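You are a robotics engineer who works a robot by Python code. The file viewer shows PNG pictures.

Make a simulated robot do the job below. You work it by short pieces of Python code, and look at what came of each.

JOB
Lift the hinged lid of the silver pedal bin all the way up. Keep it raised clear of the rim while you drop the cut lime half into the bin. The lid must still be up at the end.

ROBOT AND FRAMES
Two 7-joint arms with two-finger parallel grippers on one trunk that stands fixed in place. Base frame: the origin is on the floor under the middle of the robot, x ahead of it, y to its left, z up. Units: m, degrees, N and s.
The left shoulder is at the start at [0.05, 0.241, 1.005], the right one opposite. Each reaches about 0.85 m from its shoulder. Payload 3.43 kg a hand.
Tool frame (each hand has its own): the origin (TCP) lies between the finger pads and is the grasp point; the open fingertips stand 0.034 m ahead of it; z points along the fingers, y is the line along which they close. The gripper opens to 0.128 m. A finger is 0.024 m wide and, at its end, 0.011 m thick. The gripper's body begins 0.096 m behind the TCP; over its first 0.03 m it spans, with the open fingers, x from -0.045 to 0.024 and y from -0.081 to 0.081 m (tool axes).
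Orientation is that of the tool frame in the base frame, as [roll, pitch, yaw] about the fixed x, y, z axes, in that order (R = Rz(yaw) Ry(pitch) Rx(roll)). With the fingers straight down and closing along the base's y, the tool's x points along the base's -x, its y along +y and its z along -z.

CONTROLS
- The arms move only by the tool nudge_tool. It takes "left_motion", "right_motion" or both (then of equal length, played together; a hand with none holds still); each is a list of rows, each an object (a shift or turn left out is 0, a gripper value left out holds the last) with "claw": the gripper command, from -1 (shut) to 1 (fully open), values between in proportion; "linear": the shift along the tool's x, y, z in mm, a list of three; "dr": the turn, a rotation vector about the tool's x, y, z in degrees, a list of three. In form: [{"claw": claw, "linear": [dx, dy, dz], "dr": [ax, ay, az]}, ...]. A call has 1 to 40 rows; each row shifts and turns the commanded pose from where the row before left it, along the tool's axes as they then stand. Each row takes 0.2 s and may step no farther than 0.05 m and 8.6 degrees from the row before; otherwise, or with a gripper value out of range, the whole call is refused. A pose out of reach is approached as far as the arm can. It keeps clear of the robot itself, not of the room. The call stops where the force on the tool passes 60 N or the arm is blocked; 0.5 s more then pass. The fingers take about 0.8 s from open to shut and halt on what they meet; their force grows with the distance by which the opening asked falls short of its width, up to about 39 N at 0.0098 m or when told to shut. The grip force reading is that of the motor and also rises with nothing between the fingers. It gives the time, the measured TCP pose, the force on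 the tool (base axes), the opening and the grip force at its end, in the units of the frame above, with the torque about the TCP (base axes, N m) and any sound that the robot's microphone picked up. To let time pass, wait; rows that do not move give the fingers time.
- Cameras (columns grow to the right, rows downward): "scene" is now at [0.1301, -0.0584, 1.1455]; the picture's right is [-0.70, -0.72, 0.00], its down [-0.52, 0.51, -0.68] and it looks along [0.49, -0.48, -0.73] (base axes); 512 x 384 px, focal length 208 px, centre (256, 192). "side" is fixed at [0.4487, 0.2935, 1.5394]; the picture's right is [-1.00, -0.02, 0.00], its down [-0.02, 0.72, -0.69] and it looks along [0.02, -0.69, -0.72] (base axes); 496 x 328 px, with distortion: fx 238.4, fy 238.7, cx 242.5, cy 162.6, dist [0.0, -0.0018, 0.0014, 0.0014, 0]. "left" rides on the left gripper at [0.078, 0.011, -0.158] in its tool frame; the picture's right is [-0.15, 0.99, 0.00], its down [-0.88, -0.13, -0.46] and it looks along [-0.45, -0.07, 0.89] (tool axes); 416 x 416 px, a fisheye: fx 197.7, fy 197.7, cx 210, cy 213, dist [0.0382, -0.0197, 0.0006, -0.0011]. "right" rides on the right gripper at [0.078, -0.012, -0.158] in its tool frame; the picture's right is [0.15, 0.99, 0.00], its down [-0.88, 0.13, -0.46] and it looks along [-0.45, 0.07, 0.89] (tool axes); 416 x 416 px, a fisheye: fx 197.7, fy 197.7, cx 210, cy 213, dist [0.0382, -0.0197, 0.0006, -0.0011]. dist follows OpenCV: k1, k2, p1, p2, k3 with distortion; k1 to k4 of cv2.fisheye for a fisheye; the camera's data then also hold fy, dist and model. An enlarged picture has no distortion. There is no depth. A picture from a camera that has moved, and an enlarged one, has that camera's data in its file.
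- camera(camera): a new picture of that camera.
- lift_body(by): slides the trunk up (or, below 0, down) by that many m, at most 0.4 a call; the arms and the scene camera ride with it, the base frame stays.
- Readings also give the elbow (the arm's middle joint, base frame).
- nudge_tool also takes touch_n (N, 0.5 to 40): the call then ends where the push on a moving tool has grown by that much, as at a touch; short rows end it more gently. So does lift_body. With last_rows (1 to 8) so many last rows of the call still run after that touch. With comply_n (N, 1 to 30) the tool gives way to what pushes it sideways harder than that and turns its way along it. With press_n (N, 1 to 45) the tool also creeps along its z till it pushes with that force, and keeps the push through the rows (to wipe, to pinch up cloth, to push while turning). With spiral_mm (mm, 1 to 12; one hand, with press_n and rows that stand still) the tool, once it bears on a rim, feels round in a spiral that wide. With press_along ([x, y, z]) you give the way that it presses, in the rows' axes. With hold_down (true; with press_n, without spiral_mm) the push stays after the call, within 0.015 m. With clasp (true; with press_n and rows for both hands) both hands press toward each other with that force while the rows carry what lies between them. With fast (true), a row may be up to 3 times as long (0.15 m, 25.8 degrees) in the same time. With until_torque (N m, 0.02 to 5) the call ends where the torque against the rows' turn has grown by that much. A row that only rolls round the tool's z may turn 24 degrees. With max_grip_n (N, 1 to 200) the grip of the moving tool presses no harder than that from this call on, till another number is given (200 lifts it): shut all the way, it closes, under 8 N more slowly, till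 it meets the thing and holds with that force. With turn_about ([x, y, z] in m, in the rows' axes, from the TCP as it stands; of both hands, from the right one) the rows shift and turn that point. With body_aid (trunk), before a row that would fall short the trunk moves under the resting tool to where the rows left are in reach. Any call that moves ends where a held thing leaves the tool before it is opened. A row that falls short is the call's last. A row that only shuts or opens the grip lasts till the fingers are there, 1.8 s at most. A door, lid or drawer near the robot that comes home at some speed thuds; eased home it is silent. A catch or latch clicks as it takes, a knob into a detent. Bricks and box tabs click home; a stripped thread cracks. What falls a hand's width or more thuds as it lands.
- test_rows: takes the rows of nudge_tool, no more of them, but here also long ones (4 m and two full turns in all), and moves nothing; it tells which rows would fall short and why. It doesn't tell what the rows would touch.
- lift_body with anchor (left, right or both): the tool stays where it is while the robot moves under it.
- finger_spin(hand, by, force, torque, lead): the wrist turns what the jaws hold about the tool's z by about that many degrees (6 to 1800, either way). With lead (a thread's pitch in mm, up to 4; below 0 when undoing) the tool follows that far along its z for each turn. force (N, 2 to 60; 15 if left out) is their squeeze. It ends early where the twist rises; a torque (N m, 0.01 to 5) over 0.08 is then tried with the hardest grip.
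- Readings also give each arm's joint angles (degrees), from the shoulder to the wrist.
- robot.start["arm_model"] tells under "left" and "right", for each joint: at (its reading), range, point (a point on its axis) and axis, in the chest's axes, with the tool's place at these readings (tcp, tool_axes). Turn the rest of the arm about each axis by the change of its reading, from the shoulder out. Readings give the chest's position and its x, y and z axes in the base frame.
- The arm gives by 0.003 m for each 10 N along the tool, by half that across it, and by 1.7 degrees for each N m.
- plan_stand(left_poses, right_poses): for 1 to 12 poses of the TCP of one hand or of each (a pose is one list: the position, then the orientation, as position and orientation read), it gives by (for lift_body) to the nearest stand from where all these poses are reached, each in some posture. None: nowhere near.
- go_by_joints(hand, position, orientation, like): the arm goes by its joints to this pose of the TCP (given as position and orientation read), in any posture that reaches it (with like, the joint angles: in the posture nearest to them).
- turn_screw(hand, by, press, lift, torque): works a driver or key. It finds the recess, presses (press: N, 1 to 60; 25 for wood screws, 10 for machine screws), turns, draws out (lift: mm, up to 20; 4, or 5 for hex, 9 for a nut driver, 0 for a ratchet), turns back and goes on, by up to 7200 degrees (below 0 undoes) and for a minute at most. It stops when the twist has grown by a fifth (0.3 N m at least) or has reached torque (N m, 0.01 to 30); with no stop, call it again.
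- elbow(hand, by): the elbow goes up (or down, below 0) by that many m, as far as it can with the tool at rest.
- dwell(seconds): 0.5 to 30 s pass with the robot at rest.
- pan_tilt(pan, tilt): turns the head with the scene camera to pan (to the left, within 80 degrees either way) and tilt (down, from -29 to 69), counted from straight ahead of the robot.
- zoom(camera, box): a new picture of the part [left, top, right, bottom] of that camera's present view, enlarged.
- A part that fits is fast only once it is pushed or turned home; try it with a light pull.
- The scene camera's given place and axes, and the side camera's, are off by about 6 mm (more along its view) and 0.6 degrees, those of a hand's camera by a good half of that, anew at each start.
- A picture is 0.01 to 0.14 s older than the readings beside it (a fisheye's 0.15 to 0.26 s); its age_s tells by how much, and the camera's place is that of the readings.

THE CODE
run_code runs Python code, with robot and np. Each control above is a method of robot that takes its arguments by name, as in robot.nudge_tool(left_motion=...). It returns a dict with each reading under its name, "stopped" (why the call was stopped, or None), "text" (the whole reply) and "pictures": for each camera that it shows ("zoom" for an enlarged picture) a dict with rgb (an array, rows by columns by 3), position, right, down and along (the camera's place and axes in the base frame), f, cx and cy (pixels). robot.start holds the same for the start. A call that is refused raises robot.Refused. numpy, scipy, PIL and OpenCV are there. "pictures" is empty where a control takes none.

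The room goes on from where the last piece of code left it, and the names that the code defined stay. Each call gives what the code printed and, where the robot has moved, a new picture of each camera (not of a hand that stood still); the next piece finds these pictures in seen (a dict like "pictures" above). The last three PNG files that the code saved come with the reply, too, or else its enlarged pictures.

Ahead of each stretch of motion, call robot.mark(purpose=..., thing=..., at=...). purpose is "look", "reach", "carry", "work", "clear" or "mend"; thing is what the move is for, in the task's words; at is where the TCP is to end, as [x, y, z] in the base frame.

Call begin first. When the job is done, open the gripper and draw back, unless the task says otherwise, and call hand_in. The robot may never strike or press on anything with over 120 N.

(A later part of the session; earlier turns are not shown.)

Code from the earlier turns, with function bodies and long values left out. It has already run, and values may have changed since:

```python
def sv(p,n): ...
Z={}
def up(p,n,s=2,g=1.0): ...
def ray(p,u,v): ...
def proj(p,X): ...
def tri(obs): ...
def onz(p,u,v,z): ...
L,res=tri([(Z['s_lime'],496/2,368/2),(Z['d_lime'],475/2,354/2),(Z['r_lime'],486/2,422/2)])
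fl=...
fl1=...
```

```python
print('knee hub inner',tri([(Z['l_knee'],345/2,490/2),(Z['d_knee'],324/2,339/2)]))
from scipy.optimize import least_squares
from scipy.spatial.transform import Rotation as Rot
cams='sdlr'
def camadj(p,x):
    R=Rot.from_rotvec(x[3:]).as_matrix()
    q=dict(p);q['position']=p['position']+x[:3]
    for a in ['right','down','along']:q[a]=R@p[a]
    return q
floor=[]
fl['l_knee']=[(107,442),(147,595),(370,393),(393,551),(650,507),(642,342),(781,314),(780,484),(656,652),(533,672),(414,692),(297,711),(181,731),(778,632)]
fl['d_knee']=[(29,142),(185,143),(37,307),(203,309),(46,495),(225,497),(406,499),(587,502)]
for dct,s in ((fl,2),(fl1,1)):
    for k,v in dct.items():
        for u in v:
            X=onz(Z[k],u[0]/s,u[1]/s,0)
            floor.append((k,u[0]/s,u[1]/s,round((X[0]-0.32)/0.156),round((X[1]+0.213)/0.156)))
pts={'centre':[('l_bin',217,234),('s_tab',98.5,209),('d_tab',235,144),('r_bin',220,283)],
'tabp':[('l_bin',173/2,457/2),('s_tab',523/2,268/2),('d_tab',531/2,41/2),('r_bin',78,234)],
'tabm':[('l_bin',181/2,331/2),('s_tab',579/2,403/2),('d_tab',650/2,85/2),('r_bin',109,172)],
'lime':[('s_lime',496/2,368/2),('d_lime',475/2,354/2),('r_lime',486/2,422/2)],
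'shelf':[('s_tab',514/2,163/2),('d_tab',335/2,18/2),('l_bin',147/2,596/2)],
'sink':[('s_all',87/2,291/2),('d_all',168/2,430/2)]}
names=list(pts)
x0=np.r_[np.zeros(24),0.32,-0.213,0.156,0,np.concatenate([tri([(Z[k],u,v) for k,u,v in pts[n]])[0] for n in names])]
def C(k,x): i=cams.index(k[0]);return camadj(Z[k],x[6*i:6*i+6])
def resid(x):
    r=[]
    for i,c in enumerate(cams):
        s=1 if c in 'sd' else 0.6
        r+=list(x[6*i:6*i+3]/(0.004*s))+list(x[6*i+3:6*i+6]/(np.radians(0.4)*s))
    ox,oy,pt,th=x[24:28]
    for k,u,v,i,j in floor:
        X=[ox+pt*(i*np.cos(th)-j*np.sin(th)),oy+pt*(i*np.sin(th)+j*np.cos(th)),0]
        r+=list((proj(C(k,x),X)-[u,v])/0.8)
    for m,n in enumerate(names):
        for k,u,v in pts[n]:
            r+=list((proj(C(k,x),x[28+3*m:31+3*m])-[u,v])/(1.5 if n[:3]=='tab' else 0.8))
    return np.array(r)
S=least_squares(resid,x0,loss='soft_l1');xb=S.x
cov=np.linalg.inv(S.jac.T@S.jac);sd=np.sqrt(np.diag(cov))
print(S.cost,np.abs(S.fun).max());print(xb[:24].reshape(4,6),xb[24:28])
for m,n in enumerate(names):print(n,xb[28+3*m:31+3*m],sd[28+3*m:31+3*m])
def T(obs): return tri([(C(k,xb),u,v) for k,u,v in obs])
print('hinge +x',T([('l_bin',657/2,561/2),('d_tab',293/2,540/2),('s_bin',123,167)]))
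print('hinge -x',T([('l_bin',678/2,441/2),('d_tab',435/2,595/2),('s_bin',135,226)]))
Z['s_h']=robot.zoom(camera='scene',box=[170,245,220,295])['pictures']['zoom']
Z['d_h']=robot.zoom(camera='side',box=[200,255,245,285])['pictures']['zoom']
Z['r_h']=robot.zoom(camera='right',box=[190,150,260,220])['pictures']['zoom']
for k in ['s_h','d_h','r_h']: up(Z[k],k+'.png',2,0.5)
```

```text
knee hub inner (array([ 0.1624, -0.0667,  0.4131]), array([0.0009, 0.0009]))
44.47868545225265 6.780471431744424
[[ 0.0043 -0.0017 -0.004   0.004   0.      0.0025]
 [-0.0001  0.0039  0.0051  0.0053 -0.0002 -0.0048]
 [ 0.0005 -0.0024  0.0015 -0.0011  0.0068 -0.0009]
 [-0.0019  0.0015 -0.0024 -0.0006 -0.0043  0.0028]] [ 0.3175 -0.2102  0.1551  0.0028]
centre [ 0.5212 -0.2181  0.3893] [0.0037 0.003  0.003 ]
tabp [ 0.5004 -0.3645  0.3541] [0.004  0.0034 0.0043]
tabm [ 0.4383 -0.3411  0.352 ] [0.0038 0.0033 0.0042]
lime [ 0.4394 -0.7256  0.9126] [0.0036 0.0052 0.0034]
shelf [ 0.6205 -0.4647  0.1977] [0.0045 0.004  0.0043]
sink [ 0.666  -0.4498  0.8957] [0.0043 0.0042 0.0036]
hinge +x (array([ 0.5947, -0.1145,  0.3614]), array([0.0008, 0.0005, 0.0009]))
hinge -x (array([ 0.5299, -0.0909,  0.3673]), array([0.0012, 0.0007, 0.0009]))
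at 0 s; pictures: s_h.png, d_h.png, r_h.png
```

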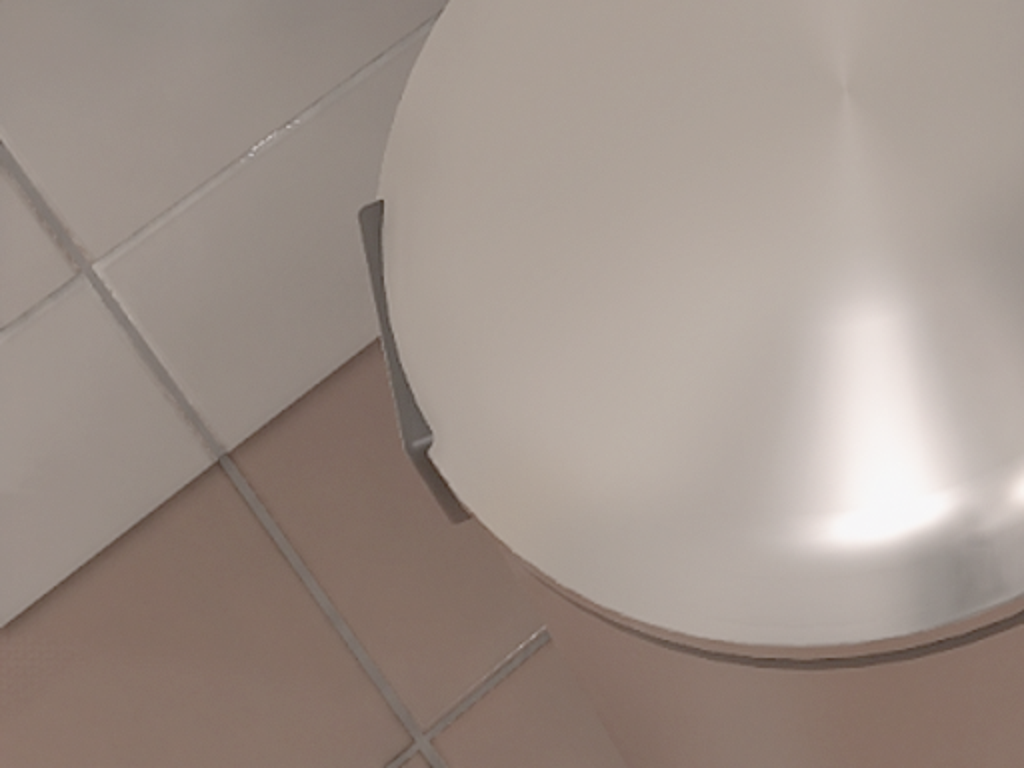

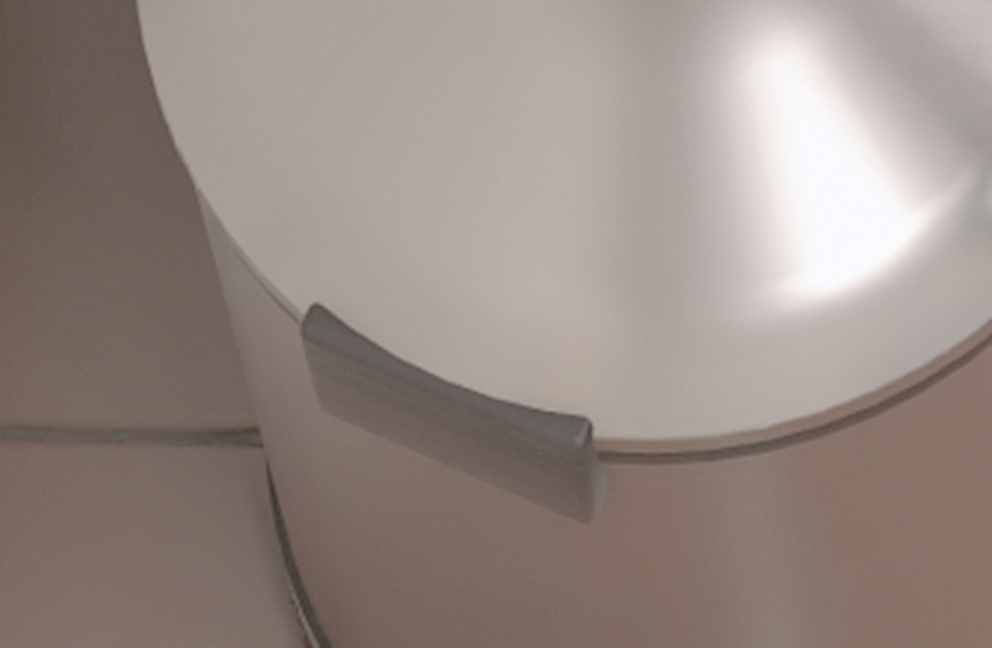

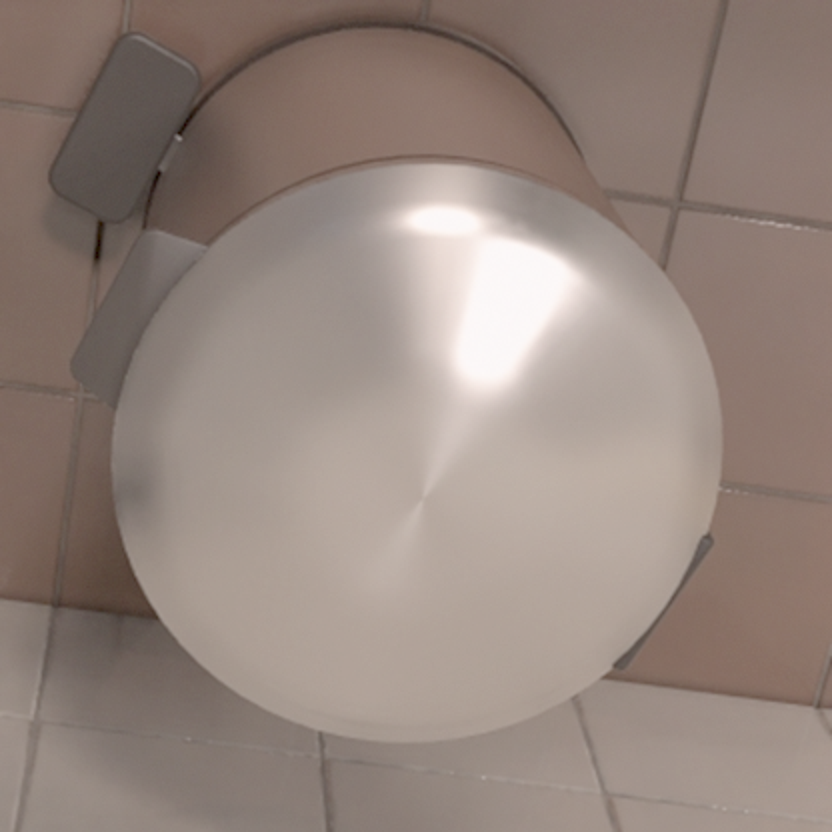

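```python
for n,o in {'top -x':[('s_h',412/2,448/2),('d_h',583/2,440/2),('r_h',712/2,538/2)],'top +x':[('s_h',360/2,211/2),('d_h',303/2,325/2),('r_h',624/2,671/2)],'bot -x':[('s_h',453/2,523/2),('d_h',590/2,522/2)]}.items(): print(n,T(o))
print('tab root -x',T([('s_tab',527/2,433/2),('r_h',207/2,246/2),('l_bin',228/2,331/2)]))
Cb=np.array([0.5212,-0.2181,0])
for k,us in {'r_h':[(111,450),(722,450),(420,742),(430,162)],'l_bin':[(212,420),(460,671),(430,211)],'d_tab':[(206,350),(740,325),(470,597)]}.items():
    print(k,[round(np.linalg.norm((onz(C(k,xb),u/2,v/2,0.358)-Cb)[:2]),4) for u,v in us])
AM=robot.start['arm_model']
def fk(hand,q,chest):
    m=AM[hand];R=np.eye(3);t=np.zeros(3);P=[];A=[]
    for i in range(7):
        p=np.array(m['point'][i]);a=np.array(m['axis'][i]);a=a/np.linalg.norm(a)
        P.append(R@p+t+chest);A.append(R@a)
        Ri=Rot.from_rotvec(a*np.radians(q[i]-m['at'][i])).as_matrix()
        t=R@(p-Ri@p)+t;R=R@Ri
    return R@np.array(m['tcp'])+t+chest,R@np.array(m['tool_axes']).T,np.array(P),np.array(A)
def rpy(R): return list(Rot.from_matrix(R).as_euler('xyz',degrees=True))
def Rm(o): return Rot.from_euler('xyz',o,degrees=True).as_matrix()
def pose(p,R): return [float(v) for v in list(p)+rpy(R)]
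ang=np.radians(-20.3)
a_=np.array([np.cos(ang),np.sin(ang),0]); f_=np.array([np.sin(ang),-np.cos(ang),0]); z_=np.array([0,0,1.])
H=Cb-0.117*f_+0.353*z_
print(H,[( (X-H)@a_,(X-H)@f_,(X-H)@z_) for X in (xb[31:34],xb[34:37])])
def lidframe(th):
    t=np.radians(th);r=np.cos(t)*f_+np.sin(t)*z_;n=-np.sin(t)*f_+np.cos(t)*z_;return r,n
def tabpose(th,phi,sgn,rr=0.258,aa=-0.015,nn=0,pitch=0):
    r,n=lidframe(th);ph=np.radians(phi);pi_=np.radians(pitch)
    z0=np.cos(ph)*a_-np.sin(ph)*r;z=np.cos(pi_)*z0-np.sin(pi_)*n;y=sgn*(np.cos(pi_)*n+np.sin(pi_)*z0)
    return H+rr*r+aa*a_+nn*n,np.c_[np.cross(y,z),y,z]
for phi,pit in ((0,0),(-15,0),(-15,20),(-20,30)):
  for sg in (1,-1):
    print('left',phi,pit,sg,robot.plan_stand(left_poses=[pose(*tabpose(0,phi,sg,0.245,-0.05,0,pit))])['text'])
for phi in (0,20,40,60):
  for sg in (1,-1):
    print('right',phi,sg,robot.plan_stand(right_poses=[pose(*tabpose(t,phi,sg)) for t in (0,20,40,60,80,100,115)])['text'])
```

```text
top -x (array([ 0.5319, -0.091 ,  0.3605]), array([0.0014, 0.0005, 0.0018]))
top +x (array([ 0.5956, -0.1138,  0.3608]), array([0.0001, 0.0004, 0.0005]))
bot -x (array([ 0.5332, -0.0894,  0.3133]), array([0.0004, 0.0004]))
tab root -x (array([ 0.4417, -0.3159,  0.3543]), array([0.001 , 0.0006, 0.0008]))
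r_h [np.float64(0.1256), np.float64(0.1254), np.float64(0.1243), np.float64(0.127)]
l_bin [np.float64(0.1234), np.float64(0.1227), np.float64(0.1256)]
d_tab [np.float64(0.1248), np.float64(0.1257), np.float64(0.1255)]
[ 0.5618 -0.1084  0.353 ] [(np.float64(0.03132922613671297), np.float64(0.2615475647647484), np.float64(0.0010708057577065166)), (np.float64(-0.035086620834633424), np.float64(0.26110699360762785), np.float64(-0.0010023083450051984))]
left 0 0 1 by: None
left 0 0 -1 by: None
left -15 0 1 by: None
left -15 0 -1 by: None
left -15 20 1 by: None
left -15 20 -1 by: None
left -20 30 1 by: None
left -20 30 -1 by: None
right 0 1 by: None
right 0 -1 by: None
right 20 1 by: None
right 20 -1 by: None
right 40 1 by: None
right 40 -1 by: None
right 60 1 by: None
right 60 -1 by: None
at 0 s; pictures: scene, side
```

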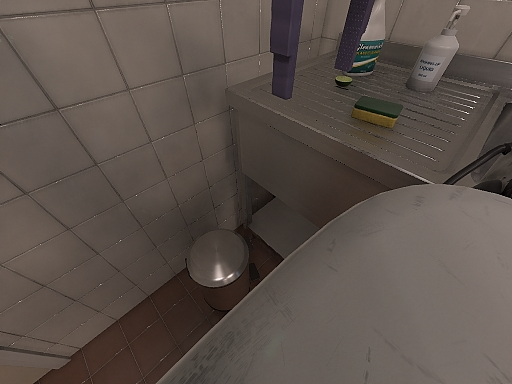

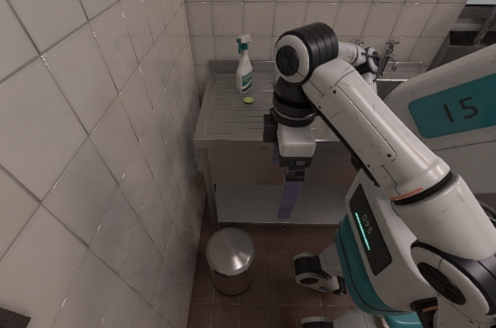

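```python
import time
t0=time.time()
for phi in (0,30,60):
  for sg in (1,-1):
    print('right',phi,sg,[robot.plan_stand(right_poses=[pose(*tabpose(t,phi,sg))])['by'] for t in (0,20,40,60,80,100,115)],time.time()-t0)
r=robot.test_rows(right_motion=[{'linear':[-100,0,300]},{'linear':[-50,0,300]}]);print(r)
```

```text
right 0 1 [None, -0.1, 0.0, -0.1, -0.1, -0.1, -0.1] 0.8208563327789307
right 0 -1 [None, -0.1, -0.1, -0.1, -0.1, -0.1, -0.1] 1.6493651866912842
right 30 1 [None, -0.1, 0.0, 0.0, 0.0, -0.1, -0.1] 2.6303300857543945
right 30 -1 [None, -0.1, 0.0, 0.0, 0.0, -0.1, -0.1] 3.4367759227752686
right 60 1 [None, -0.1, 0.0, 0.0, 0.0, -0.1, None] 4.242048978805542
right 60 -1 [None, -0.1, 0.0, 0.0, 0.0, -0.1, None] 5.051862001419067
{'stopped': None, 'text': 'right hand would fall short: row 2 (row 2: joint 1, 2 at its end (1 is at the shoulder); short by 0.123 m and 0.0 degrees; another posture of the arm reaches the last pose; with body_aid the robot looks for a place from which the rows are in reach)', 'right hand would fall short': 'row 2 (row 2: joint 1, 2 at its end (1 is at the shoulder); short by 0.123 m and 0.0 degrees; another posture of the arm reaches the last pose; with body_aid the robot looks for a place from which the rows are in reach)', 'pictures': {}}
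at 0 s; pictures: scene, side
```

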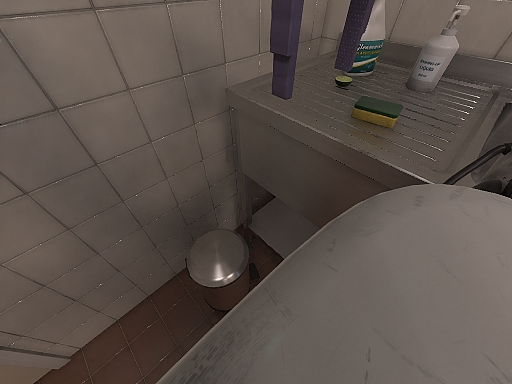

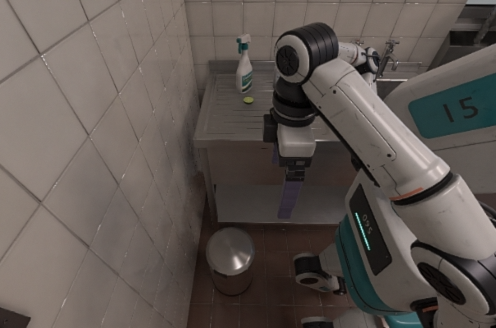

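```python
RNG=np.array(AM['right']['range'])
def chest(z): return np.array([0,-0.0007,z])
def boxd(P,lo,hi):
    d=np.maximum(np.maximum(np.array(lo)-P,P-np.array(hi)),0);o=np.linalg.norm(d,axis=-1)
    ins=np.minimum(np.max(np.maximum(np.array(lo)-P,P-np.array(hi)),axis=-1),0);return o+ins
BOX={'top':([-0.8,-1.1,0.85],[0.67,-0.448,0.90]),'apron':([-0.8,-1.1,0.57],[0.66,-0.463,0.85]),'shelf':([-0.8,-1.1,0.16],[0.66,-0.463,0.2]),'leg':([0.615,-0.5,0],[0.66,-0.46,0.85]),'wall':([0.755,-2,0],[1,2,3])}
def spheres(q,zc):
    p,R,P,A=fk('right',q,chest(zc));S=[]
    for s in np.linspace(0,1,6):S.append((*(P[1]+(P[3]-P[1])*s),0.075-0.015*s))
    for s in np.linspace(0.2,1,5):S.append((*(P[3]+(P[5]-P[3])*s),0.055))
    for loc,r in (((0,0,-0.18),0.055),((-0.01,0.05,-0.125),0.045),((-0.01,-0.05,-0.125),0.045),((0.07,0,-0.158),0.03),((0,0.06,-0.06),0.025),((0,-0.06,-0.06),0.025),((0,0.06,0.02),0.018),((0,-0.06,0.02),0.018)):
        S.append((*(p+R@loc),r))
    return np.array(S)
def clear(q,zc,n=None):
    S=spheres(q,zc)[:n];best=(9,)
    for k,(lo,hi) in BOX.items():
        d=boxd(S[:,:3],lo,hi)-S[:,3];i=d.argmin()
        if d[i]<best[0]:best=(round(float(d[i]),3),k,int(i))
    return best
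def ik(p,R,zc,q0,ey=None,w=0.002):
    def f(q):
        pp,RR,P,A=fk('right',q,chest(zc))
        r=np.r_[(pp-p)*100,Rot.from_matrix(RR@R.T).as_rotvec()*20,(q-q0)*w*0.1]
        if ey is not None:r=np.r_[r,(P[3][1]-ey)*3]
        return r
    s=least_squares(f,np.clip(q0,RNG[:,0]+1,RNG[:,1]-1),bounds=(RNG[:,0],RNG[:,1]))
    return s.x,np.linalg.norm(s.fun[:6])
qs=np.array(robot.start['right_joint angles'])
p,R,P,A=fk('right',np.zeros(7),chest(1.0055));print(p,R,P,A)
np.set_printoptions(precision=3,suppress=True,linewidth=170)
for zc in (0.85,):
 for phi in (10,35):
  for sg in (1,-1):
   for q5,q6 in ((0,60),(0,-60)):
    q=np.array([0,15,0,50,q5,q6,0.]);print('zc',zc,'phi',phi,'sg',sg)
    for th in (0,30,60,90,110):
        q,e=ik(*tabpose(th,phi,sg),zc,q,ey=-0.32 if th==0 else None)
        P=fk('right',q,chest(zc))[2]
        print('  ',th,q.round(0),round(e,2),P[3],P[5],clear(q,zc))
```

```text
[ 0.0499 -0.2417  0.1595] [[-1.     -0.     -0.0001]
 [-0.      1.      0.0002]
 [ 0.0001  0.0002 -1.    ]] [[ 0.05   -0.1774  1.0055]
 [ 0.05   -0.2418  1.0055]
 [ 0.05   -0.2417  0.9125]
 [ 0.07   -0.2418  0.6955]
 [ 0.05   -0.2418  0.5995]
 [ 0.05   -0.2417  0.3955]
 [ 0.0499 -0.2417  0.3405]] [[ 0.     -1.      0.    ]
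 [-1.      0.      0.0001]
 [-0.0001  0.0001 -1.    ]
 [-0.0001 -1.     -0.0001]
 [-0.      0.0001 -1.    ]
 [-0.0001 -1.     -0.0002]
 [-0.0001  0.0002 -1.    ]]
zc 0.85 phi 10 sg 1
   0 [-13.  15. -12.  67.  40.  41.  71.] 0.0 [ 0.002 -0.32   0.553] [ 0.226 -0.303  0.353] (0.084, 'apron', 5)
   30 [-23.  -7.  10. 107.  15.   2.  43.] 0.0 [-0.05  -0.21   0.558] [ 0.24  -0.265  0.503] (0.131, 'top', 0)
   60 [-18. -23.  -2. 120. -39. -21.  46.] 0.0 [-0.017 -0.12   0.572] [ 0.278 -0.163  0.612] (0.131, 'top', 0)
   90 [ -3. -23. -24. 104. -77. -47.  51.] 0.0 [ 0.056 -0.113  0.567] [ 0.33  -0.022  0.652] (0.131, 'top', 0)
   110 [ 14. -23. -35.  79. -83. -65.  50.] 0.0 [ 0.133 -0.11   0.581] [0.365 0.073 0.634] (0.121, 'wall', 17)
zc 0.85 phi 10 sg 1
   0 [-12.  -4.  19.  67. 164. -36. -77.] 0.01 [ 0.006 -0.225  0.543] [ 0.226 -0.303  0.353] (0.121, 'shelf', 13)
   30 [-22.  -8.  11. 107. 149.  -2. -92.] 0.0 [-0.049 -0.202  0.558] [ 0.24  -0.265  0.502] (0.131, 'top', 0)
   60 [ -17.  -15.   -7.  120.  132.   26. -118.] 0.0 [-0.018 -0.161  0.558] [ 0.278 -0.163  0.612] (0.131, 'top', 0)
   90 [  -3.  -23.  -24.  104.  103.   47. -129.] 0.0 [ 0.056 -0.113  0.567] [ 0.33  -0.023  0.652] (0.131, 'top', 0)
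   110 [  14.  -23.  -35.   79.   97.   65. -130.] 0.0 [ 0.133 -0.11   0.581] [0.365 0.073 0.634] (0.121, 'wall', 17)
zc 0.85 phi 10 sg -1
   0 [ -13.   15.  -12.   67.   40.   41. -109.] 0.0 [ 0.002 -0.32   0.553] [ 0.226 -0.303  0.353] (0.084, 'apron', 5)
   30 [ -23.   -7.   10.  107.   15.    2. -137.] 0.0 [-0.05  -0.21   0.558] [ 0.24  -0.265  0.502] (0.098, 'apron', 14)
   60 [ -18.  -23.   -2.  120.  -39.  -21. -134.] 0.0 [-0.017 -0.12   0.572] [ 0.278 -0.163  0.612] (0.131, 'top', 0)
   90 [  -3.  -23.  -24.  104.  -77.  -47. -129.] 0.0 [ 0.056 -0.113  0.567] [ 0.33  -0.023  0.652] (0.131, 'top', 0)
   110 [  14.  -23.  -35.   79.  -83.  -65. -130.] 0.0 [ 0.133 -0.11   0.581] [0.365 0.073 0.634] (0.121, 'wall', 18)
zc 0.85 phi 10 sg -1
   0 [ -13.   15.  -12.   67. -140.  -41.   70.] 0.0 [ 0.003 -0.32   0.553] [ 0.226 -0.303  0.353] (0.084, 'apron', 5)
   30 [ -23.   -7.    9.  107. -164.   -2.   42.] 0.0 [-0.05  -0.21   0.558] [ 0.24  -0.265  0.502] (0.098, 'apron', 14)
   60 [ -19.  -23.    6.  119. -164.   12.   -4.] 3.06 [-0.023 -0.123  0.572] [ 0.268 -0.198  0.586] (0.131, 'top', 0)
   90 [  -3.  -23.  -24.  104.  -77.  -47. -129.] 0.0 [ 0.056 -0.113  0.567] [ 0.33  -0.023  0.652] (0.131, 'top', 0)
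   110 [  14.  -23.  -35.   79.  -83.  -65. -130.] 0.0 [ 0.133 -0.11   0.581] [0.365 0.073 0.634] (0.121, 'wall', 18)
zc 0.85 phi 35 sg 1
   0 [ -9.  14.  10.  58. -30.  50. 127.] 0.0 [ 0.02  -0.32   0.551] [ 0.23  -0.405  0.353] (0.083, 'shelf', 13)
   30 [-24.  40.  -7. 111. -22. -10. 122.] 0.0 [-0.03  -0.441  0.625] [ 0.248 -0.356  0.55 ] (-0.038, 'apron', 5)
   60 [  6.  37. -29. 130.  -6. -69.  84.] 0.0 [ 0.095 -0.422  0.601] [ 0.298 -0.221  0.694] (-0.019, 'apron', 5)
   90 [  36.    8.  -51.  108.  -19. -103.   61.] 0.0 [ 0.241 -0.27   0.606] [ 0.366 -0.036  0.746] (0.131, 'top', 0)
   110 [  47.  -10.  -60.   75.  -24. -106.   56.] 0.0 [ 0.278 -0.169  0.652] [0.413 0.09  0.723] (0.125, 'wall', 17)
zc 0.85 phi 35 sg 1
   0 [ -9.  14.  11.  58. 150. -50. -53.] 0.0 [ 0.02  -0.32   0.551] [ 0.23  -0.405  0.353] (0.083, 'shelf', 13)
   30 [-24.  40.  -7. 111. 157.  10. -58.] 0.0 [-0.03  -0.441  0.625] [ 0.248 -0.356  0.55 ] (-0.038, 'apron', 5)
   60 [  -4.   13.  -17.  129.  164.   66. -119.] 1.66 [ 0.049 -0.307  0.546] [ 0.293 -0.199  0.684] (0.098, 'apron', 5)
   90 [  22.   -6.  -36.  108.  144.   94. -136.] 0.0 [ 0.182 -0.198  0.572] [ 0.366 -0.036  0.746] (0.131, 'top', 0)
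   110 [  36.  -19.  -44.   75.  135.   98. -136.] 0.0 [ 0.23  -0.127  0.624] [0.413 0.09  0.723] (0.125, 'wall', 17)
zc 0.85 phi 35 sg -1
   0 [ -9.  14.  10.  58. -30.  50. -53.] 0.0 [ 0.02  -0.32   0.551] [ 0.23  -0.405  0.353] (0.084, 'apron', 6)
   30 [-24.  40.  -7. 111. -22. -10. -58.] 0.0 [-0.03  -0.441  0.625] [ 0.248 -0.356  0.55 ] (-0.038, 'apron', 5)
   60 [  6.  37. -29. 130.  -6. -69. -96.] 0.0 [ 0.095 -0.422  0.601] [ 0.298 -0.221  0.694] (-0.019, 'apron', 5)
   90 [  36.    8.  -51.  108.  -19. -103. -119.] 0.0 [ 0.241 -0.27   0.606] [ 0.366 -0.036  0.746] (0.131, 'top', 0)
   110 [  47.  -10.  -60.   75.  -24. -106. -124.] 0.0 [ 0.278 -0.169  0.652] [0.413 0.09  0.723] (0.125, 'wall', 18)
zc 0.85 phi 35 sg -1
   0 [  -8.   30.  -21.   58. -164.  -48.  104.] 0.01 [ 0.032 -0.392  0.579] [ 0.23  -0.405  0.353] (0.011, 'apron', 5)
   30 [ -2.  67. -48. 111. -63. -34.   5.] 0.0 [ 0.06  -0.521  0.715] [ 0.248 -0.356  0.55 ] (-0.118, 'apron', 5)
   60 [ 33.  56. -62. 130.  -4. -71. -69.] 0.0 [ 0.16  -0.488  0.695] [ 0.298 -0.221  0.694] (-0.085, 'apron', 5)
   90 [  55.   19.  -72.  108.    3. -106.  -95.] 0.0 [ 0.3   -0.323  0.685] [ 0.366 -0.036  0.746] (0.08, 'apron', 5)
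   110 [  62.   -5.  -80.   75.    3. -109. -107.] 0.0 [ 0.324 -0.197  0.711] [0.413 0.09  0.723] (0.125, 'wall', 18)
at 0 s; pictures: none, as the robot has not moved
```

```python
ZC=1.0055
def arcpose(th,phi,sg,pitch0=25,rr=0.260,aa=-0.045,nn=0):
    pit=pitch0*max(0,1-th/40.)
    return tabpose(th,phi,sg,rr,aa,nn,pit)
def dls(q,p,R,zc,it=30):
    q=np.array(q,float)
    for _ in range(it):
        pp,RR,P,A=fk('right',q,chest(zc))
        e=np.r_[p-pp,Rot.from_matrix(R@RR.T).as_rotvec()*0.3]
        if np.linalg.norm(e)<1e-5:break
        J=np.r_[np.cross(A,pp-P).T,A.T*0.3]
        q=np.clip(q+np.degrees(J.T@np.linalg.solve(J@J.T+1e-4*np.eye(6),e)),RNG[:,0],RNG[:,1])
    return q,np.linalg.norm(e)
def showpath(qa,qb,zc,n=11):
    pa=fk('right',qa,chest(zc))[0];pb=fk('right',qb,chest(zc))[0];u=(pb-pa)/np.linalg.norm(pb-pa)
    for s in np.linspace(0,1,n):
        q=qa+(qb-qa)*s;p,R,P,A=fk('right',q,chest(zc));d=p-pa
        print('  %.2f'%s,'tcp',p,'z',R[:,2].round(2),'el',P[3],'wr',P[5],'dev %.2f'%np.linalg.norm(d-u*(d@u)),clear(q,zc))
for phi in (0,10,20,30):
  for sg in (1,):
    q,e=ik(*arcpose(0,phi,sg),ZC,np.array([0,10,0,40,20,30,sg*90.]),ey=-0.29);print('phi',phi,'sg',sg)
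    for th in range(0,116,2):
        q,e=dls(q,*arcpose(th,phi,sg),ZC)
        P=fk('right',q,chest(ZC))[2]
        if th%16==0:print('  ',th,q.round(0),round(e,3),P[3],P[5],clear(q,ZC))
q,e=ik(*arcpose(0,10,-1),ZC,np.array([0,10,0,40,20,30,-90.]),ey=-0.29);print(q);showpath(qs,q,ZC)
```

```text
phi 0 sg 1
   0 [ -2.  10. -21.  44.  68.  35.  56.] 0.0 [ 0.058 -0.29   0.699] [ 0.229 -0.263  0.453] (0.113, 'apron', 5)
   16 [ -9.   7. -15.  59.  66.  42.  31.] 0.0 [ 0.019 -0.276  0.698] [ 0.225 -0.232  0.483] (0.122, 'top', 3)
   32 [-12.   6. -16.  68.  60.  47.  15.] 0.0 [ 0.002 -0.268  0.7  ] [ 0.226 -0.208  0.508] (0.127, 'top', 3)
   48 [-15.   2. -15.  78.  55.  44.  -7.] 0.0 [-0.01  -0.245  0.701] [ 0.238 -0.174  0.546] (0.136, 'top', 2)
   64 [-15.  -9. -13.  83.  52.  39. -32.] 0.0 [-0.008 -0.19   0.705] [ 0.259 -0.118  0.587] (0.149, 'top', 1)
   80 [-11. -19. -12.  79.  46.  39. -52.] 0.0 [ 0.014 -0.137  0.715] [ 0.283 -0.053  0.609] (0.157, 'top', 0)
   96 [ -2. -23. -17.  65.  50.  49. -72.] 0.001 [ 0.06  -0.115  0.722] [0.308 0.014 0.611] (0.157, 'top', 0)
   112 [ 18. -23. -35.  35.  70.  68. -83.] 0.01 [ 0.151 -0.11   0.743] [0.333 0.073 0.59 ] (0.144, 'wall', 17)
phi 10 sg 1
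   0 [-4.  9. -9. 44. 32. 27. 77.] 0.0 [ 0.046 -0.29   0.699] [ 0.219 -0.298  0.453] (0.113, 'apron', 5)
   16 [-14.   2.   3.  64.  28.  24.  53.] 0.0 [-0.004 -0.251  0.7  ] [ 0.215 -0.269  0.494] (0.133, 'apron', 12)
   32 [-18.  -4.   5.  76.  21.  24.  38.] 0.0 [-0.026 -0.221  0.705] [ 0.218 -0.242  0.53 ] (0.143, 'apron', 13)
   48 [-20. -13.   7.  88.  12.  17.  21.] 0.0 [-0.034 -0.173  0.714] [ 0.232 -0.201  0.577] (0.152, 'apron', 13)
   64 [-19. -23.   5.  94.  23.  13. -17.] 0.017 [-0.025 -0.122  0.729] [ 0.255 -0.148  0.62 ] (0.157, 'top', 0)
   80 [-14. -23. -10.  89.  65.  28. -74.] 0.0 [-0.002 -0.118  0.726] [ 0.283 -0.061  0.649] (0.157, 'top', 0)
   96 [ -4. -23. -21.  74.  71.  46. -92.] 0.0 [ 0.051 -0.114  0.722] [0.312 0.017 0.652] (0.157, 'top', 0)
   112 [ 17. -23. -38.  44.  85.  68. -97.] 0.005 [ 0.146 -0.109  0.742] [0.341 0.09  0.63 ] (0.146, 'wall', 17)
phi 20 sg 1
   0 [ -4.   9.   3.  42. -12.  28. 108.] 0.0 [ 0.048 -0.29   0.699] [ 0.216 -0.336  0.453] (0.092, 'apron', 8)
   16 [-15.   2.  10.  67. -17.  18.  93.] 0.0 [-0.01  -0.257  0.701] [ 0.212 -0.307  0.505] (0.113, 'apron', 9)
   32 [-20.  -4.  11.  82. -24.  14.  81.] 0.0 [-0.035 -0.225  0.707] [ 0.216 -0.277  0.551] (0.12, 'apron', 13)
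   48 [-22.  -9.   7.  96. -34.   3.  71.] 0.0 [-0.046 -0.193  0.714] [ 0.233 -0.23   0.606] (0.135, 'apron', 13)
   64 [-20. -21.   2. 102. -48. -10.  58.] 0.0 [-0.032 -0.13   0.727] [ 0.26  -0.156  0.659] (0.157, 'top', 0)
   80 [-15. -23. -11.  97. -79. -28.  69.] 0.0 [-0.004 -0.117  0.726] [ 0.291 -0.071  0.689] (0.157, 'top', 0)
   96 [ -3. -23. -23.  81. -88. -49.  69.] 0.0 [ 0.055 -0.113  0.723] [0.324 0.018 0.692] (0.157, 'top', 0)
   112 [ 19. -23. -40.  49. -78. -72.  73.] 0.004 [ 0.157 -0.109  0.746] [0.357 0.101 0.667] (0.147, 'wall', 17)
phi 30 sg 1
   0 [ -0.   8.  17.  36. -49.  38. 127.] 0.0 [ 0.067 -0.29   0.699] [ 0.219 -0.373  0.453] (0.07, 'apron', 8)
   16 [-14.   5.  14.  68. -55.  23. 128.] 0.0 [-0.008 -0.271  0.702] [ 0.216 -0.346  0.515] (0.075, 'apron', 10)
   32 [-21.   5.   7.  86. -62.  11. 127.] 0.0 [-0.042 -0.273  0.71 ] [ 0.221 -0.312  0.571] (0.096, 'apron', 10)
   48 [-19.  25. -20. 101. -53. -23. 123.] 0.0 [-0.022 -0.368  0.731] [ 0.24  -0.259  0.634] (0.035, 'apron', 5)
   64 [ -7.  24. -35. 109. -39. -50.  96.] 0.0 [ 0.033 -0.36   0.719] [ 0.27  -0.177  0.693] (0.043, 'apron', 5)
   80 [  5.  12. -43. 103. -42. -68.  78.] 0.0 [ 0.09  -0.292  0.701] [ 0.305 -0.083  0.725] (0.111, 'apron', 5)
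   96 [ 15.  -3. -49.  85. -48. -79.  68.] 0.0 [ 0.145 -0.212  0.711] [0.342 0.015 0.729] (0.145, 'top', 1)
   112 [ 28. -20. -52.  51. -52. -83.  69.] 0.0 [ 0.195 -0.122  0.758] [0.377 0.111 0.704] (0.149, 'wall', 17)
[  -4.425    9.496   -8.843   43.909   32.162   27.069 -102.528]
  0.00 tcp [ 0.293 -0.33   1.073] z [ 0. -0. -1.] el [ 0.062 -0.487  1.196] wr [ 0.292 -0.33   1.309] dev 0.00 (0.141, 'top', 1)
  0.10 tcp [ 0.324 -0.323  1.068] z [ 0.04  0.43 -0.9 ] el [ 0.066 -0.521  1.141] wr [ 0.315 -0.425  1.28 ] dev 0.03 (0.117, 'top', 2)
  0.20 tcp [ 0.361 -0.332  1.072] z [ 0.12  0.77 -0.63] el [ 0.068 -0.543  1.081] wr [ 0.332 -0.512  1.221] dev 0.07 (0.087, 'top', 3)
  0.30 tcp [ 0.404 -0.364  1.072] z [ 0.26  0.93 -0.27] el [ 0.068 -0.552  1.017] wr [ 0.343 -0.583  1.136] dev 0.11 (0.048, 'top', 3)
  0.40 tcp [ 0.447 -0.417  1.051] z [0.43 0.9  0.09] el [ 0.068 -0.547  0.953] wr [ 0.347 -0.63   1.03 ] dev 0.17 (-0.007, 'top', 5)
  0.50 tcp [ 0.486 -0.479  0.995] z [0.61 0.71 0.35] el [ 0.066 -0.53   0.891] wr [ 0.342 -0.647  0.912] dev 0.23 (-0.069, 'top', 5)
  0.60 tcp [ 0.514 -0.532  0.899] z [0.78 0.42 0.46] el [ 0.063 -0.5    0.834] wr [ 0.33  -0.632  0.791] dev 0.27 (-0.114, 'apron', 10)
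  0.70 tcp [ 0.525 -0.555  0.769] z [0.91 0.13 0.39] el [ 0.059 -0.46   0.784] wr [ 0.31  -0.585  0.676] dev 0.28 (-0.17, 'apron', 11)
  0.80 tcp [ 0.515 -0.534  0.62 ] z [ 0.98 -0.1   0.18] el [ 0.055 -0.409  0.744] wr [ 0.284 -0.51   0.578] dev 0.24 (-0.095, 'apron', 14)
  0.90 tcp [ 0.483 -0.46   0.474] z [ 0.97 -0.2  -0.12] el [ 0.05  -0.352  0.715] wr [ 0.253 -0.412  0.501] dev 0.14 (0.013, 'apron', 9)
  1.00 tcp [ 0.429 -0.337  0.353] z [ 0.89 -0.16 -0.42] el [ 0.046 -0.29   0.699] wr [ 0.219 -0.298  0.453] dev 0.00 (0.113, 'apron', 5)
at 0 s; pictures: none, as the robot has not moved
```

```python
for n,o in {'belt r':[('l_knee',117,157),('d_knee',255.5,19.5)],'belt l':[('l_knee',290.5,123.5),('d_knee',302,187.5)],'belt l2':[('l_knee',347,78.5),('d_knee',346.5,253.5)],'screen':[('l_knee',350.5,19),('d_knee',374.5,131)]}.items():print(n,T(o))
print('belt side',onz(C('d_knee',xb),449,276,T([('l_knee',290.5,123.5),('d_knee',302,187.5)])[0][2]))
print('bottle base',[onz(C('s_lime',xb),u/2,v/2,0.887) for u,v in ((470,290),(560,328),(700,333),(830,318),(915,285))])
print('bottle base d',[onz(C('d_lime',xb),u/2,v/2,0.887) for u,v in ((305,245),(380,267),(460,240),(518,195))])
print('soap base',[onz(C('s_all',xb),u/2,v/2,0.887) for u,v in ((676,282),(725,302),(768,295))])
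print('sponge',[onz(C('s_all',xb),u/2,v/2,z) for u,v,z in ((497,382,.887),(630,421,.887),(533,315,.92),(668,347,.92))])
o,d=ray(C('d_all',xb),355/2,50/2);print('bottle top',o+d*(-0.85-o[1])/d[1])
o,d=ray(C('d_all',xb),330/2,75/2);print('nozzle',o+d*(-0.79-o[1])/d[1])
Z['s_fing']=robot.zoom(camera='scene',box=[255,10,385,108])['pictures']['zoom']
Z['d_bot']=robot.zoom(camera='side',box=[190,25,320,112])['pictures']['zoom']
Z['l_rh']=robot.zoom(camera='left',box=[0,140,100,250])['pictures']['zoom']
for k in ['s_fing','d_bot','l_rh']: up(Z[k],k+'.png',2,0.6)
```

```text
belt r (array([ 0.144, -0.076,  0.806]), array([0., 0.]))
belt l (array([0.143, 0.078, 0.804]), array([0.001, 0.001]))
belt l2 (array([0.121, 0.127, 0.803]), array([0.001, 0.001]))
screen (array([0.151, 0.09 , 0.972]), array([0.001, 0.001]))
belt side [0.043 0.142 0.804]
bottle base [array([ 0.503, -0.841,  0.887]), array([ 0.476, -0.833,  0.887]), array([ 0.453, -0.852,  0.887]), array([ 0.437, -0.882,  0.887]), array([ 0.433, -0.916,  0.887])]
bottle base d [array([ 0.502, -0.84 ,  0.887]), array([ 0.474, -0.825,  0.887]), array([ 0.445, -0.844,  0.887]), array([ 0.423, -0.877,  0.887])]
soap base [array([ 0.305, -0.884,  0.887]), array([ 0.255, -0.866,  0.887]), array([ 0.233, -0.912,  0.887])]
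sponge [array([ 0.325, -0.578,  0.887]), array([ 0.231, -0.593,  0.887]), array([ 0.335, -0.629,  0.92 ]), array([ 0.241, -0.646,  0.92 ])]
bottle top [ 0.457 -0.85   1.17 ]
nozzle [ 0.487 -0.79   1.162]
at 0 s; pictures: s_fing.png, d_bot.png, l_rh.png
```

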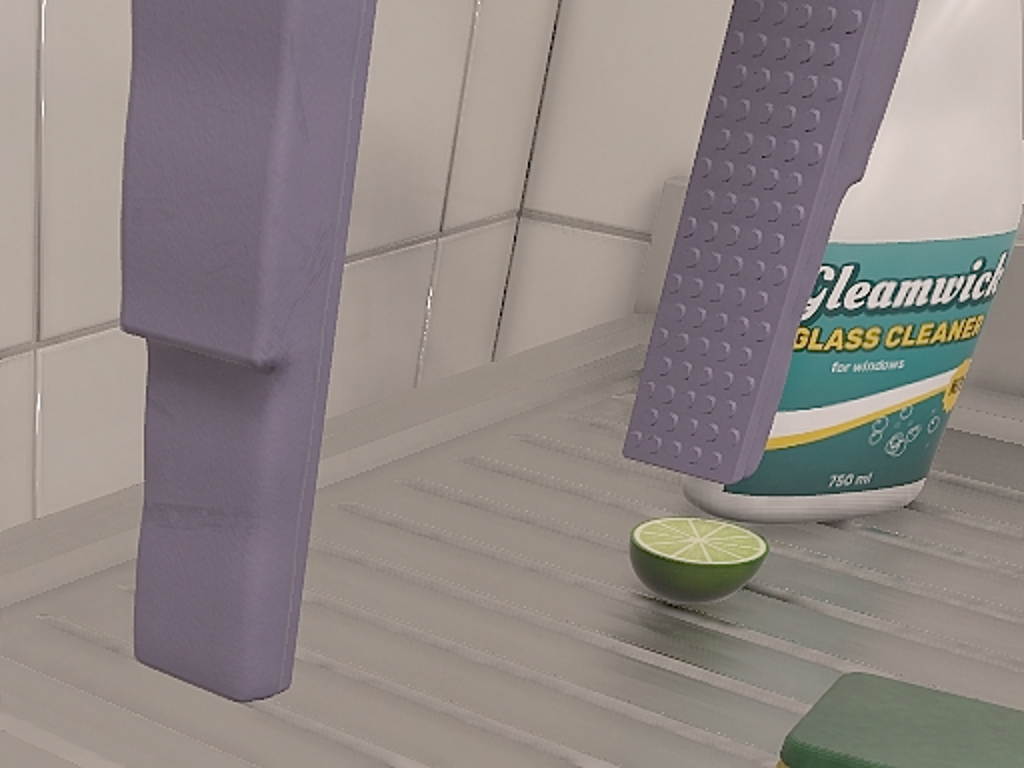

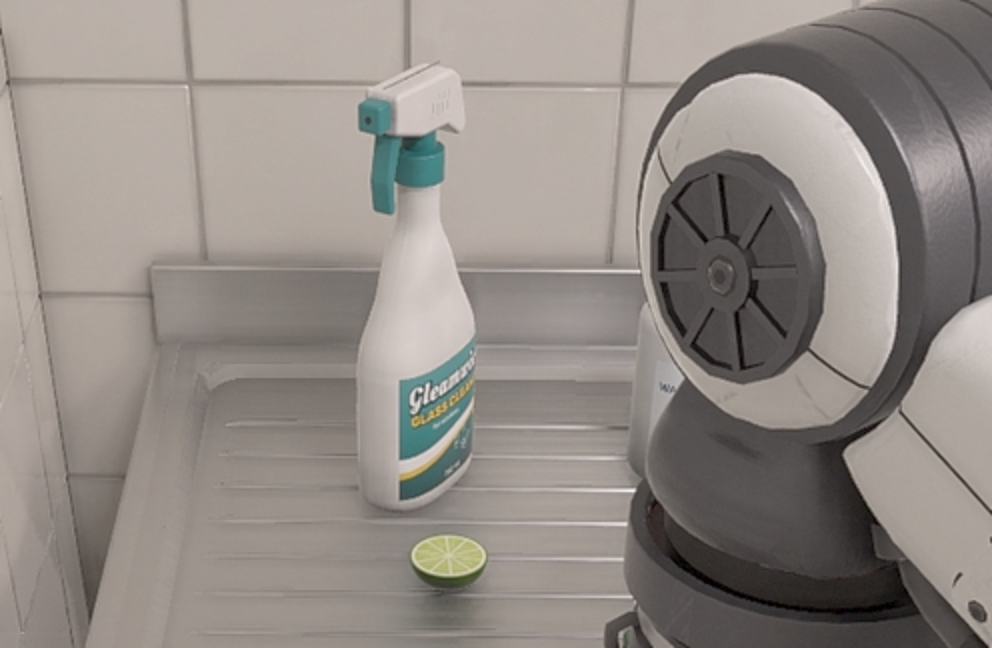

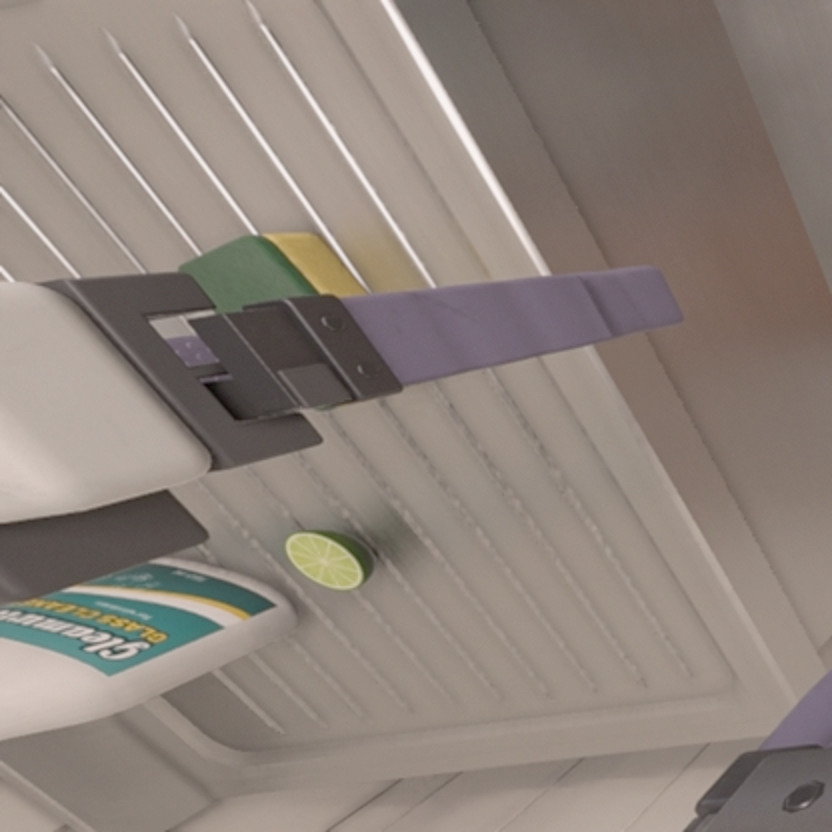

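```python
def segd(P,a,b):
    a=np.array(a);b=np.array(b);t=np.clip((P-a)@(b-a)/((b-a)@(b-a)),0,1);return np.linalg.norm(P-a-t[:,None]*(b-a),axis=1)
def cyld(P,c,r,z0,z1):
    dr=np.linalg.norm(P[:,:2]-np.array(c)[:2],axis=1)-r;dz=np.maximum(z0-P[:,2],P[:,2]-z1)
    return np.hypot(np.maximum(dr,0),np.maximum(dz,0))+np.minimum(np.maximum(dr,dz),0)
def dists(q,zc,lid=None,usebin=True):
    S=spheres(q,zc);P=S[:,:3];r=S[:,3];dz=zc-ZC;D={}
    for k,(lo,hi) in BOX.items():D[k]=(boxd(P,lo,hi)-r).min()
    D['torso']=(boxd(P,[-0.07,-0.095,0.78+dz],[0.10,0.095,1.05+dz])-0.05-r)[3:].min()+0.02
    D['head']=(np.linalg.norm(P-[0.05,0,1.2+dz],axis=1)-0.12-r)[3:].min()
    D['thigh']=(segd(P,[0.162,-0.115,0.413],[-0.03,-0.125,0.66])-0.07-r).min()+0.015
    D['lhand']=(boxd(P,[0.28,-0.1,1.145+dz],[0.45,0.08,1.48+dz])-r).min()
    D['bottle']=(cyld(P,[0.465,-0.86],0.06,0.88,1.18)-r).min()
    D['soap']=(cyld(P,[0.27,-0.90],0.04,0.88,1.13)-r).min()
    D['sponge']=(boxd(P,[0.23,-0.65,0.88],[0.337,-0.575,0.925])-r).min()
    if usebin:D['bin']=(cyld(P,Cb,0.126,0,0.39)-r)[:15].min()
    if lid is not None:
        rr,n=lidframe(lid);Q=np.c_[(P-H)@a_,(P-H)@rr-0.125,(P-H)@n];D['lid']=(cyld(Q,[0,0],0.135,0,0.036)-r).min()
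    return D
def worst(q,zc,**k):
    D=dists(q,zc,**k);return sorted([(round(float(v),3),n) for n,v in D.items()])[:2]
from scipy.interpolate import PchipInterpolator as PC
def simarc(kn,ph,pi_,ey=-0.29,pr=True):
    fph=PC(kn,ph);fpi=PC(kn,pi_)
    q,e=ik(*tabpose(0,ph[0],-1,0.26,-0.045,0,pi_[0]),ZC,np.array([0,10,0,40,-10,30,-80.]),ey=ey)
    for th in range(0,116,2):
        q,e=dls(q,*tabpose(th,fph(th),-1,0.26,-0.045,0,fpi(th)),ZC)
        P=fk('right',q,chest(ZC))[2]
        if th%14==0:print('  ',th,q.round(0),round(e,3),P[3],P[5],worst(q,ZC))
for ph,pi_ in (([20,25,35,45],[25,10,0,0]),([20,25,35,45],[25,20,0,-15]),([20,20,35,50],[25,15,-10,-15]),([15,20,30,45],[28,25,10,-10])):
    print(ph,pi_);simarc([0,35,70,115],ph,pi_)
```

```text
[20, 25, 35, 45] [25, 10, 0, 0]
   0 [ -4.   9.   3.  42. -12.  28. -72.] 0.0 [ 0.049 -0.29   0.699] [ 0.216 -0.336  0.453] [(0.062, 'bin'), (0.071, 'thigh')]
   14 [-15.   5.   7.  68. -16.  15. -83.] 0.0 [-0.01  -0.271  0.702] [ 0.215 -0.315  0.508] [(0.038, 'thigh'), (0.068, 'torso')]
   28 [-20.   2.   6.  85. -23.   3. -90.] 0.0 [-0.04  -0.257  0.708] [ 0.222 -0.289  0.564] [(0.026, 'thigh'), (0.06, 'torso')]
   42 [-22.   4.  -1.  99. -29. -11. -97.] 0.0 [-0.05  -0.26   0.712] [ 0.236 -0.255  0.62 ] [(0.031, 'thigh'), (0.062, 'torso')]
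   56 [ -19.    8.  -11.  108.  -29.  -29. -105.] 0.0 [-0.032 -0.282  0.709] [ 0.259 -0.215  0.674] [(0.049, 'thigh'), (0.075, 'torso')]
   70 [ -10.    5.  -21.  110.  -31.  -50. -118.] 0.0 [ 0.013 -0.264  0.698] [ 0.291 -0.153  0.725] [(0.035, 'thigh'), (0.061, 'torso')]
   84 [   1.   -5.  -29.  102.  -40.  -67. -127.] 0.0 [ 0.071 -0.206  0.698] [ 0.331 -0.069  0.757] [(0.017, 'thigh'), (0.026, 'torso')]
   98 [  12.  -16.  -33.   83.  -49.  -78. -129.] 0.0 [ 0.13  -0.147  0.721] [0.374 0.023 0.766] [(-0.021, 'torso'), (0.05, 'thigh')]
   112 [  33.  -23.  -44.   48.  -42.  -87. -119.] 0.008 [ 0.215 -0.108  0.779] [0.419 0.111 0.744] [(-0.013, 'torso'), (0.151, 'thigh')]
[20, 25, 35, 45] [25, 20, 0, -15]
   0 [ -4.   9.   3.  42. -12.  28. -72.] 0.0 [ 0.049 -0.29   0.699] [ 0.216 -0.336  0.453] [(0.062, 'bin'), (0.071, 'thigh')]
   14 [-16.   6.   5.  73. -17.   4. -80.] 0.0 [-0.016 -0.276  0.704] [ 0.225 -0.31   0.528] [(0.043, 'thigh'), (0.071, 'apron')]
   28 [-20.   3.   3.  91. -25. -13. -88.] 0.0 [-0.039 -0.259  0.708] [ 0.239 -0.273  0.593] [(0.028, 'thigh'), (0.061, 'torso')]
   42 [-20.   2.  -4. 103. -32. -27. -96.] 0.0 [-0.04  -0.251  0.708] [ 0.254 -0.23   0.647] [(0.02, 'thigh'), (0.056, 'torso')]
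   56 [ -18.    5.  -12.  109.  -32.  -37. -106.] 0.0 [-0.024 -0.263  0.705] [ 0.268 -0.196  0.687] [(0.03, 'thigh'), (0.064, 'torso')]
   70 [ -10.    5.  -21.  110.  -31.  -50. -118.] 0.0 [ 0.013 -0.263  0.698] [ 0.291 -0.153  0.725] [(0.034, 'thigh'), (0.06, 'torso')]
   84 [  -1.   -1.  -28.  105.  -33.  -63. -128.] 0.0 [ 0.064 -0.229  0.695] [ 0.324 -0.091  0.754] [(0.027, 'thigh'), (0.036, 'torso')]
   98 [   9.   -9.  -33.   93.  -37.  -72. -134.] 0.0 [ 0.117 -0.182  0.708] [ 0.362 -0.019  0.769] [(0.007, 'torso'), (0.042, 'thigh')]
   112 [  21.  -19.  -35.   70.  -41.  -77. -134.] 0.0 [ 0.17  -0.129  0.742] [0.402 0.061 0.764] [(-0.02, 'torso'), (0.093, 'thigh')]
[20, 20, 35, 50] [25, 15, -10, -15]
   0 [ -4.   9.   3.  42. -12.  28. -72.] 0.0 [ 0.049 -0.29   0.699] [ 0.216 -0.336  0.453] [(0.062, 'bin'), (0.071, 'thigh')]
   14 [-16.   3.   7.  72. -17.   7. -83.] 0.0 [-0.014 -0.263  0.702] [ 0.222 -0.306  0.522] [(0.03, 'thigh'), (0.064, 'torso')]
   28 [-20.  -4.   9.  88. -27.  -3. -93.] 0.0 [-0.036 -0.221  0.708] [ 0.23  -0.267  0.575] [(-0.007, 'thigh'), (0.038, 'torso')]
   42 [ -22.   -9.    6.   97.  -36.   -8. -101.] 0.0 [-0.044 -0.195  0.713] [ 0.238 -0.23   0.616] [(-0.026, 'thigh'), (0.017, 'torso')]
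   56 [ -21.    4.   -7.  105.  -32.  -19. -106.] 0.0 [-0.043 -0.262  0.71 ] [ 0.25  -0.22   0.656] [(0.031, 'thigh'), (0.063, 'torso')]
   70 [ -12.   14.  -21.  111.  -22.  -38. -116.] 0.0 [ 0.006 -0.311  0.706] [ 0.281 -0.189  0.709] [(0.08, 'thigh'), (0.09, 'torso')]
   84 [   0.    8.  -30.  108.  -22.  -60. -127.] 0.0 [ 0.07  -0.273  0.697] [ 0.322 -0.119  0.754] [(0.064, 'torso'), (0.065, 'thigh')]
   98 [  13.   -4.  -36.   95.  -27.  -75. -133.] 0.0 [ 0.134 -0.21   0.708] [ 0.368 -0.035  0.778] [(0.03, 'torso'), (0.066, 'thigh')]
   112 [  26.  -17.  -38.   69.  -32.  -82. -132.] 0.0 [ 0.192 -0.141  0.749] [0.416 0.058 0.777] [(-0.003, 'torso'), (0.116, 'thigh')]
[15, 20, 30, 45] [28, 25, 10, -10]
   0 [ -6.   9.  -2.  48.   9.  20. -86.] 0.0 [ 0.036 -0.29   0.699] [ 0.222 -0.317  0.464] [(0.057, 'bin'), (0.067, 'thigh')]
   14 [ -15.   -1.   11.   76.   -0.   -1. -104.] 0.0 [-0.013 -0.239  0.701] [ 0.233 -0.289  0.536] [(0.007, 'thigh'), (0.049, 'torso')]
   28 [ -17.  -13.   14.   92.  -14.  -13. -114.] 0.0 [-0.022 -0.178  0.71 ] [ 0.247 -0.249  0.598] [(-0.041, 'thigh'), (0.004, 'torso')]
   42 [ -17.  -23.   13.  101.  -29.  -21. -123.] 0.0 [-0.016 -0.125  0.725] [ 0.265 -0.201  0.65 ] [(-0.048, 'thigh'), (-0.04, 'torso')]
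   56 [ -18.  -23.    2.  106.  -45.  -29. -123.] 0.0 [-0.017 -0.121  0.727] [ 0.279 -0.156  0.688] [(-0.047, 'thigh'), (-0.043, 'torso')]
   70 [ -14.  -23.   -7.  105.  -52.  -39. -129.] 0.0 [-0.001 -0.118  0.725] [ 0.3   -0.108  0.721] [(-0.045, 'torso'), (-0.043, 'thigh')]
   84 [  -7.  -23.  -16.   99.  -58.  -52. -134.] 0.0 [ 0.036 -0.116  0.722] [ 0.329 -0.049  0.746] [(-0.047, 'torso'), (-0.024, 'thigh')]
   98 [   5.  -23.  -24.   86.  -58.  -66. -135.] 0.0 [ 0.094 -0.113  0.726] [0.364 0.015 0.759] [(-0.049, 'torso'), (0.024, 'thigh')]
   112 [  23.  -23.  -34.   63.  -48.  -79. -130.] 0.001 [ 0.175 -0.11   0.753] [0.406 0.083 0.757] [(-0.028, 'torso'), (0.105, 'thigh')]
at 0 s; pictures: none, as the robot has not moved
```

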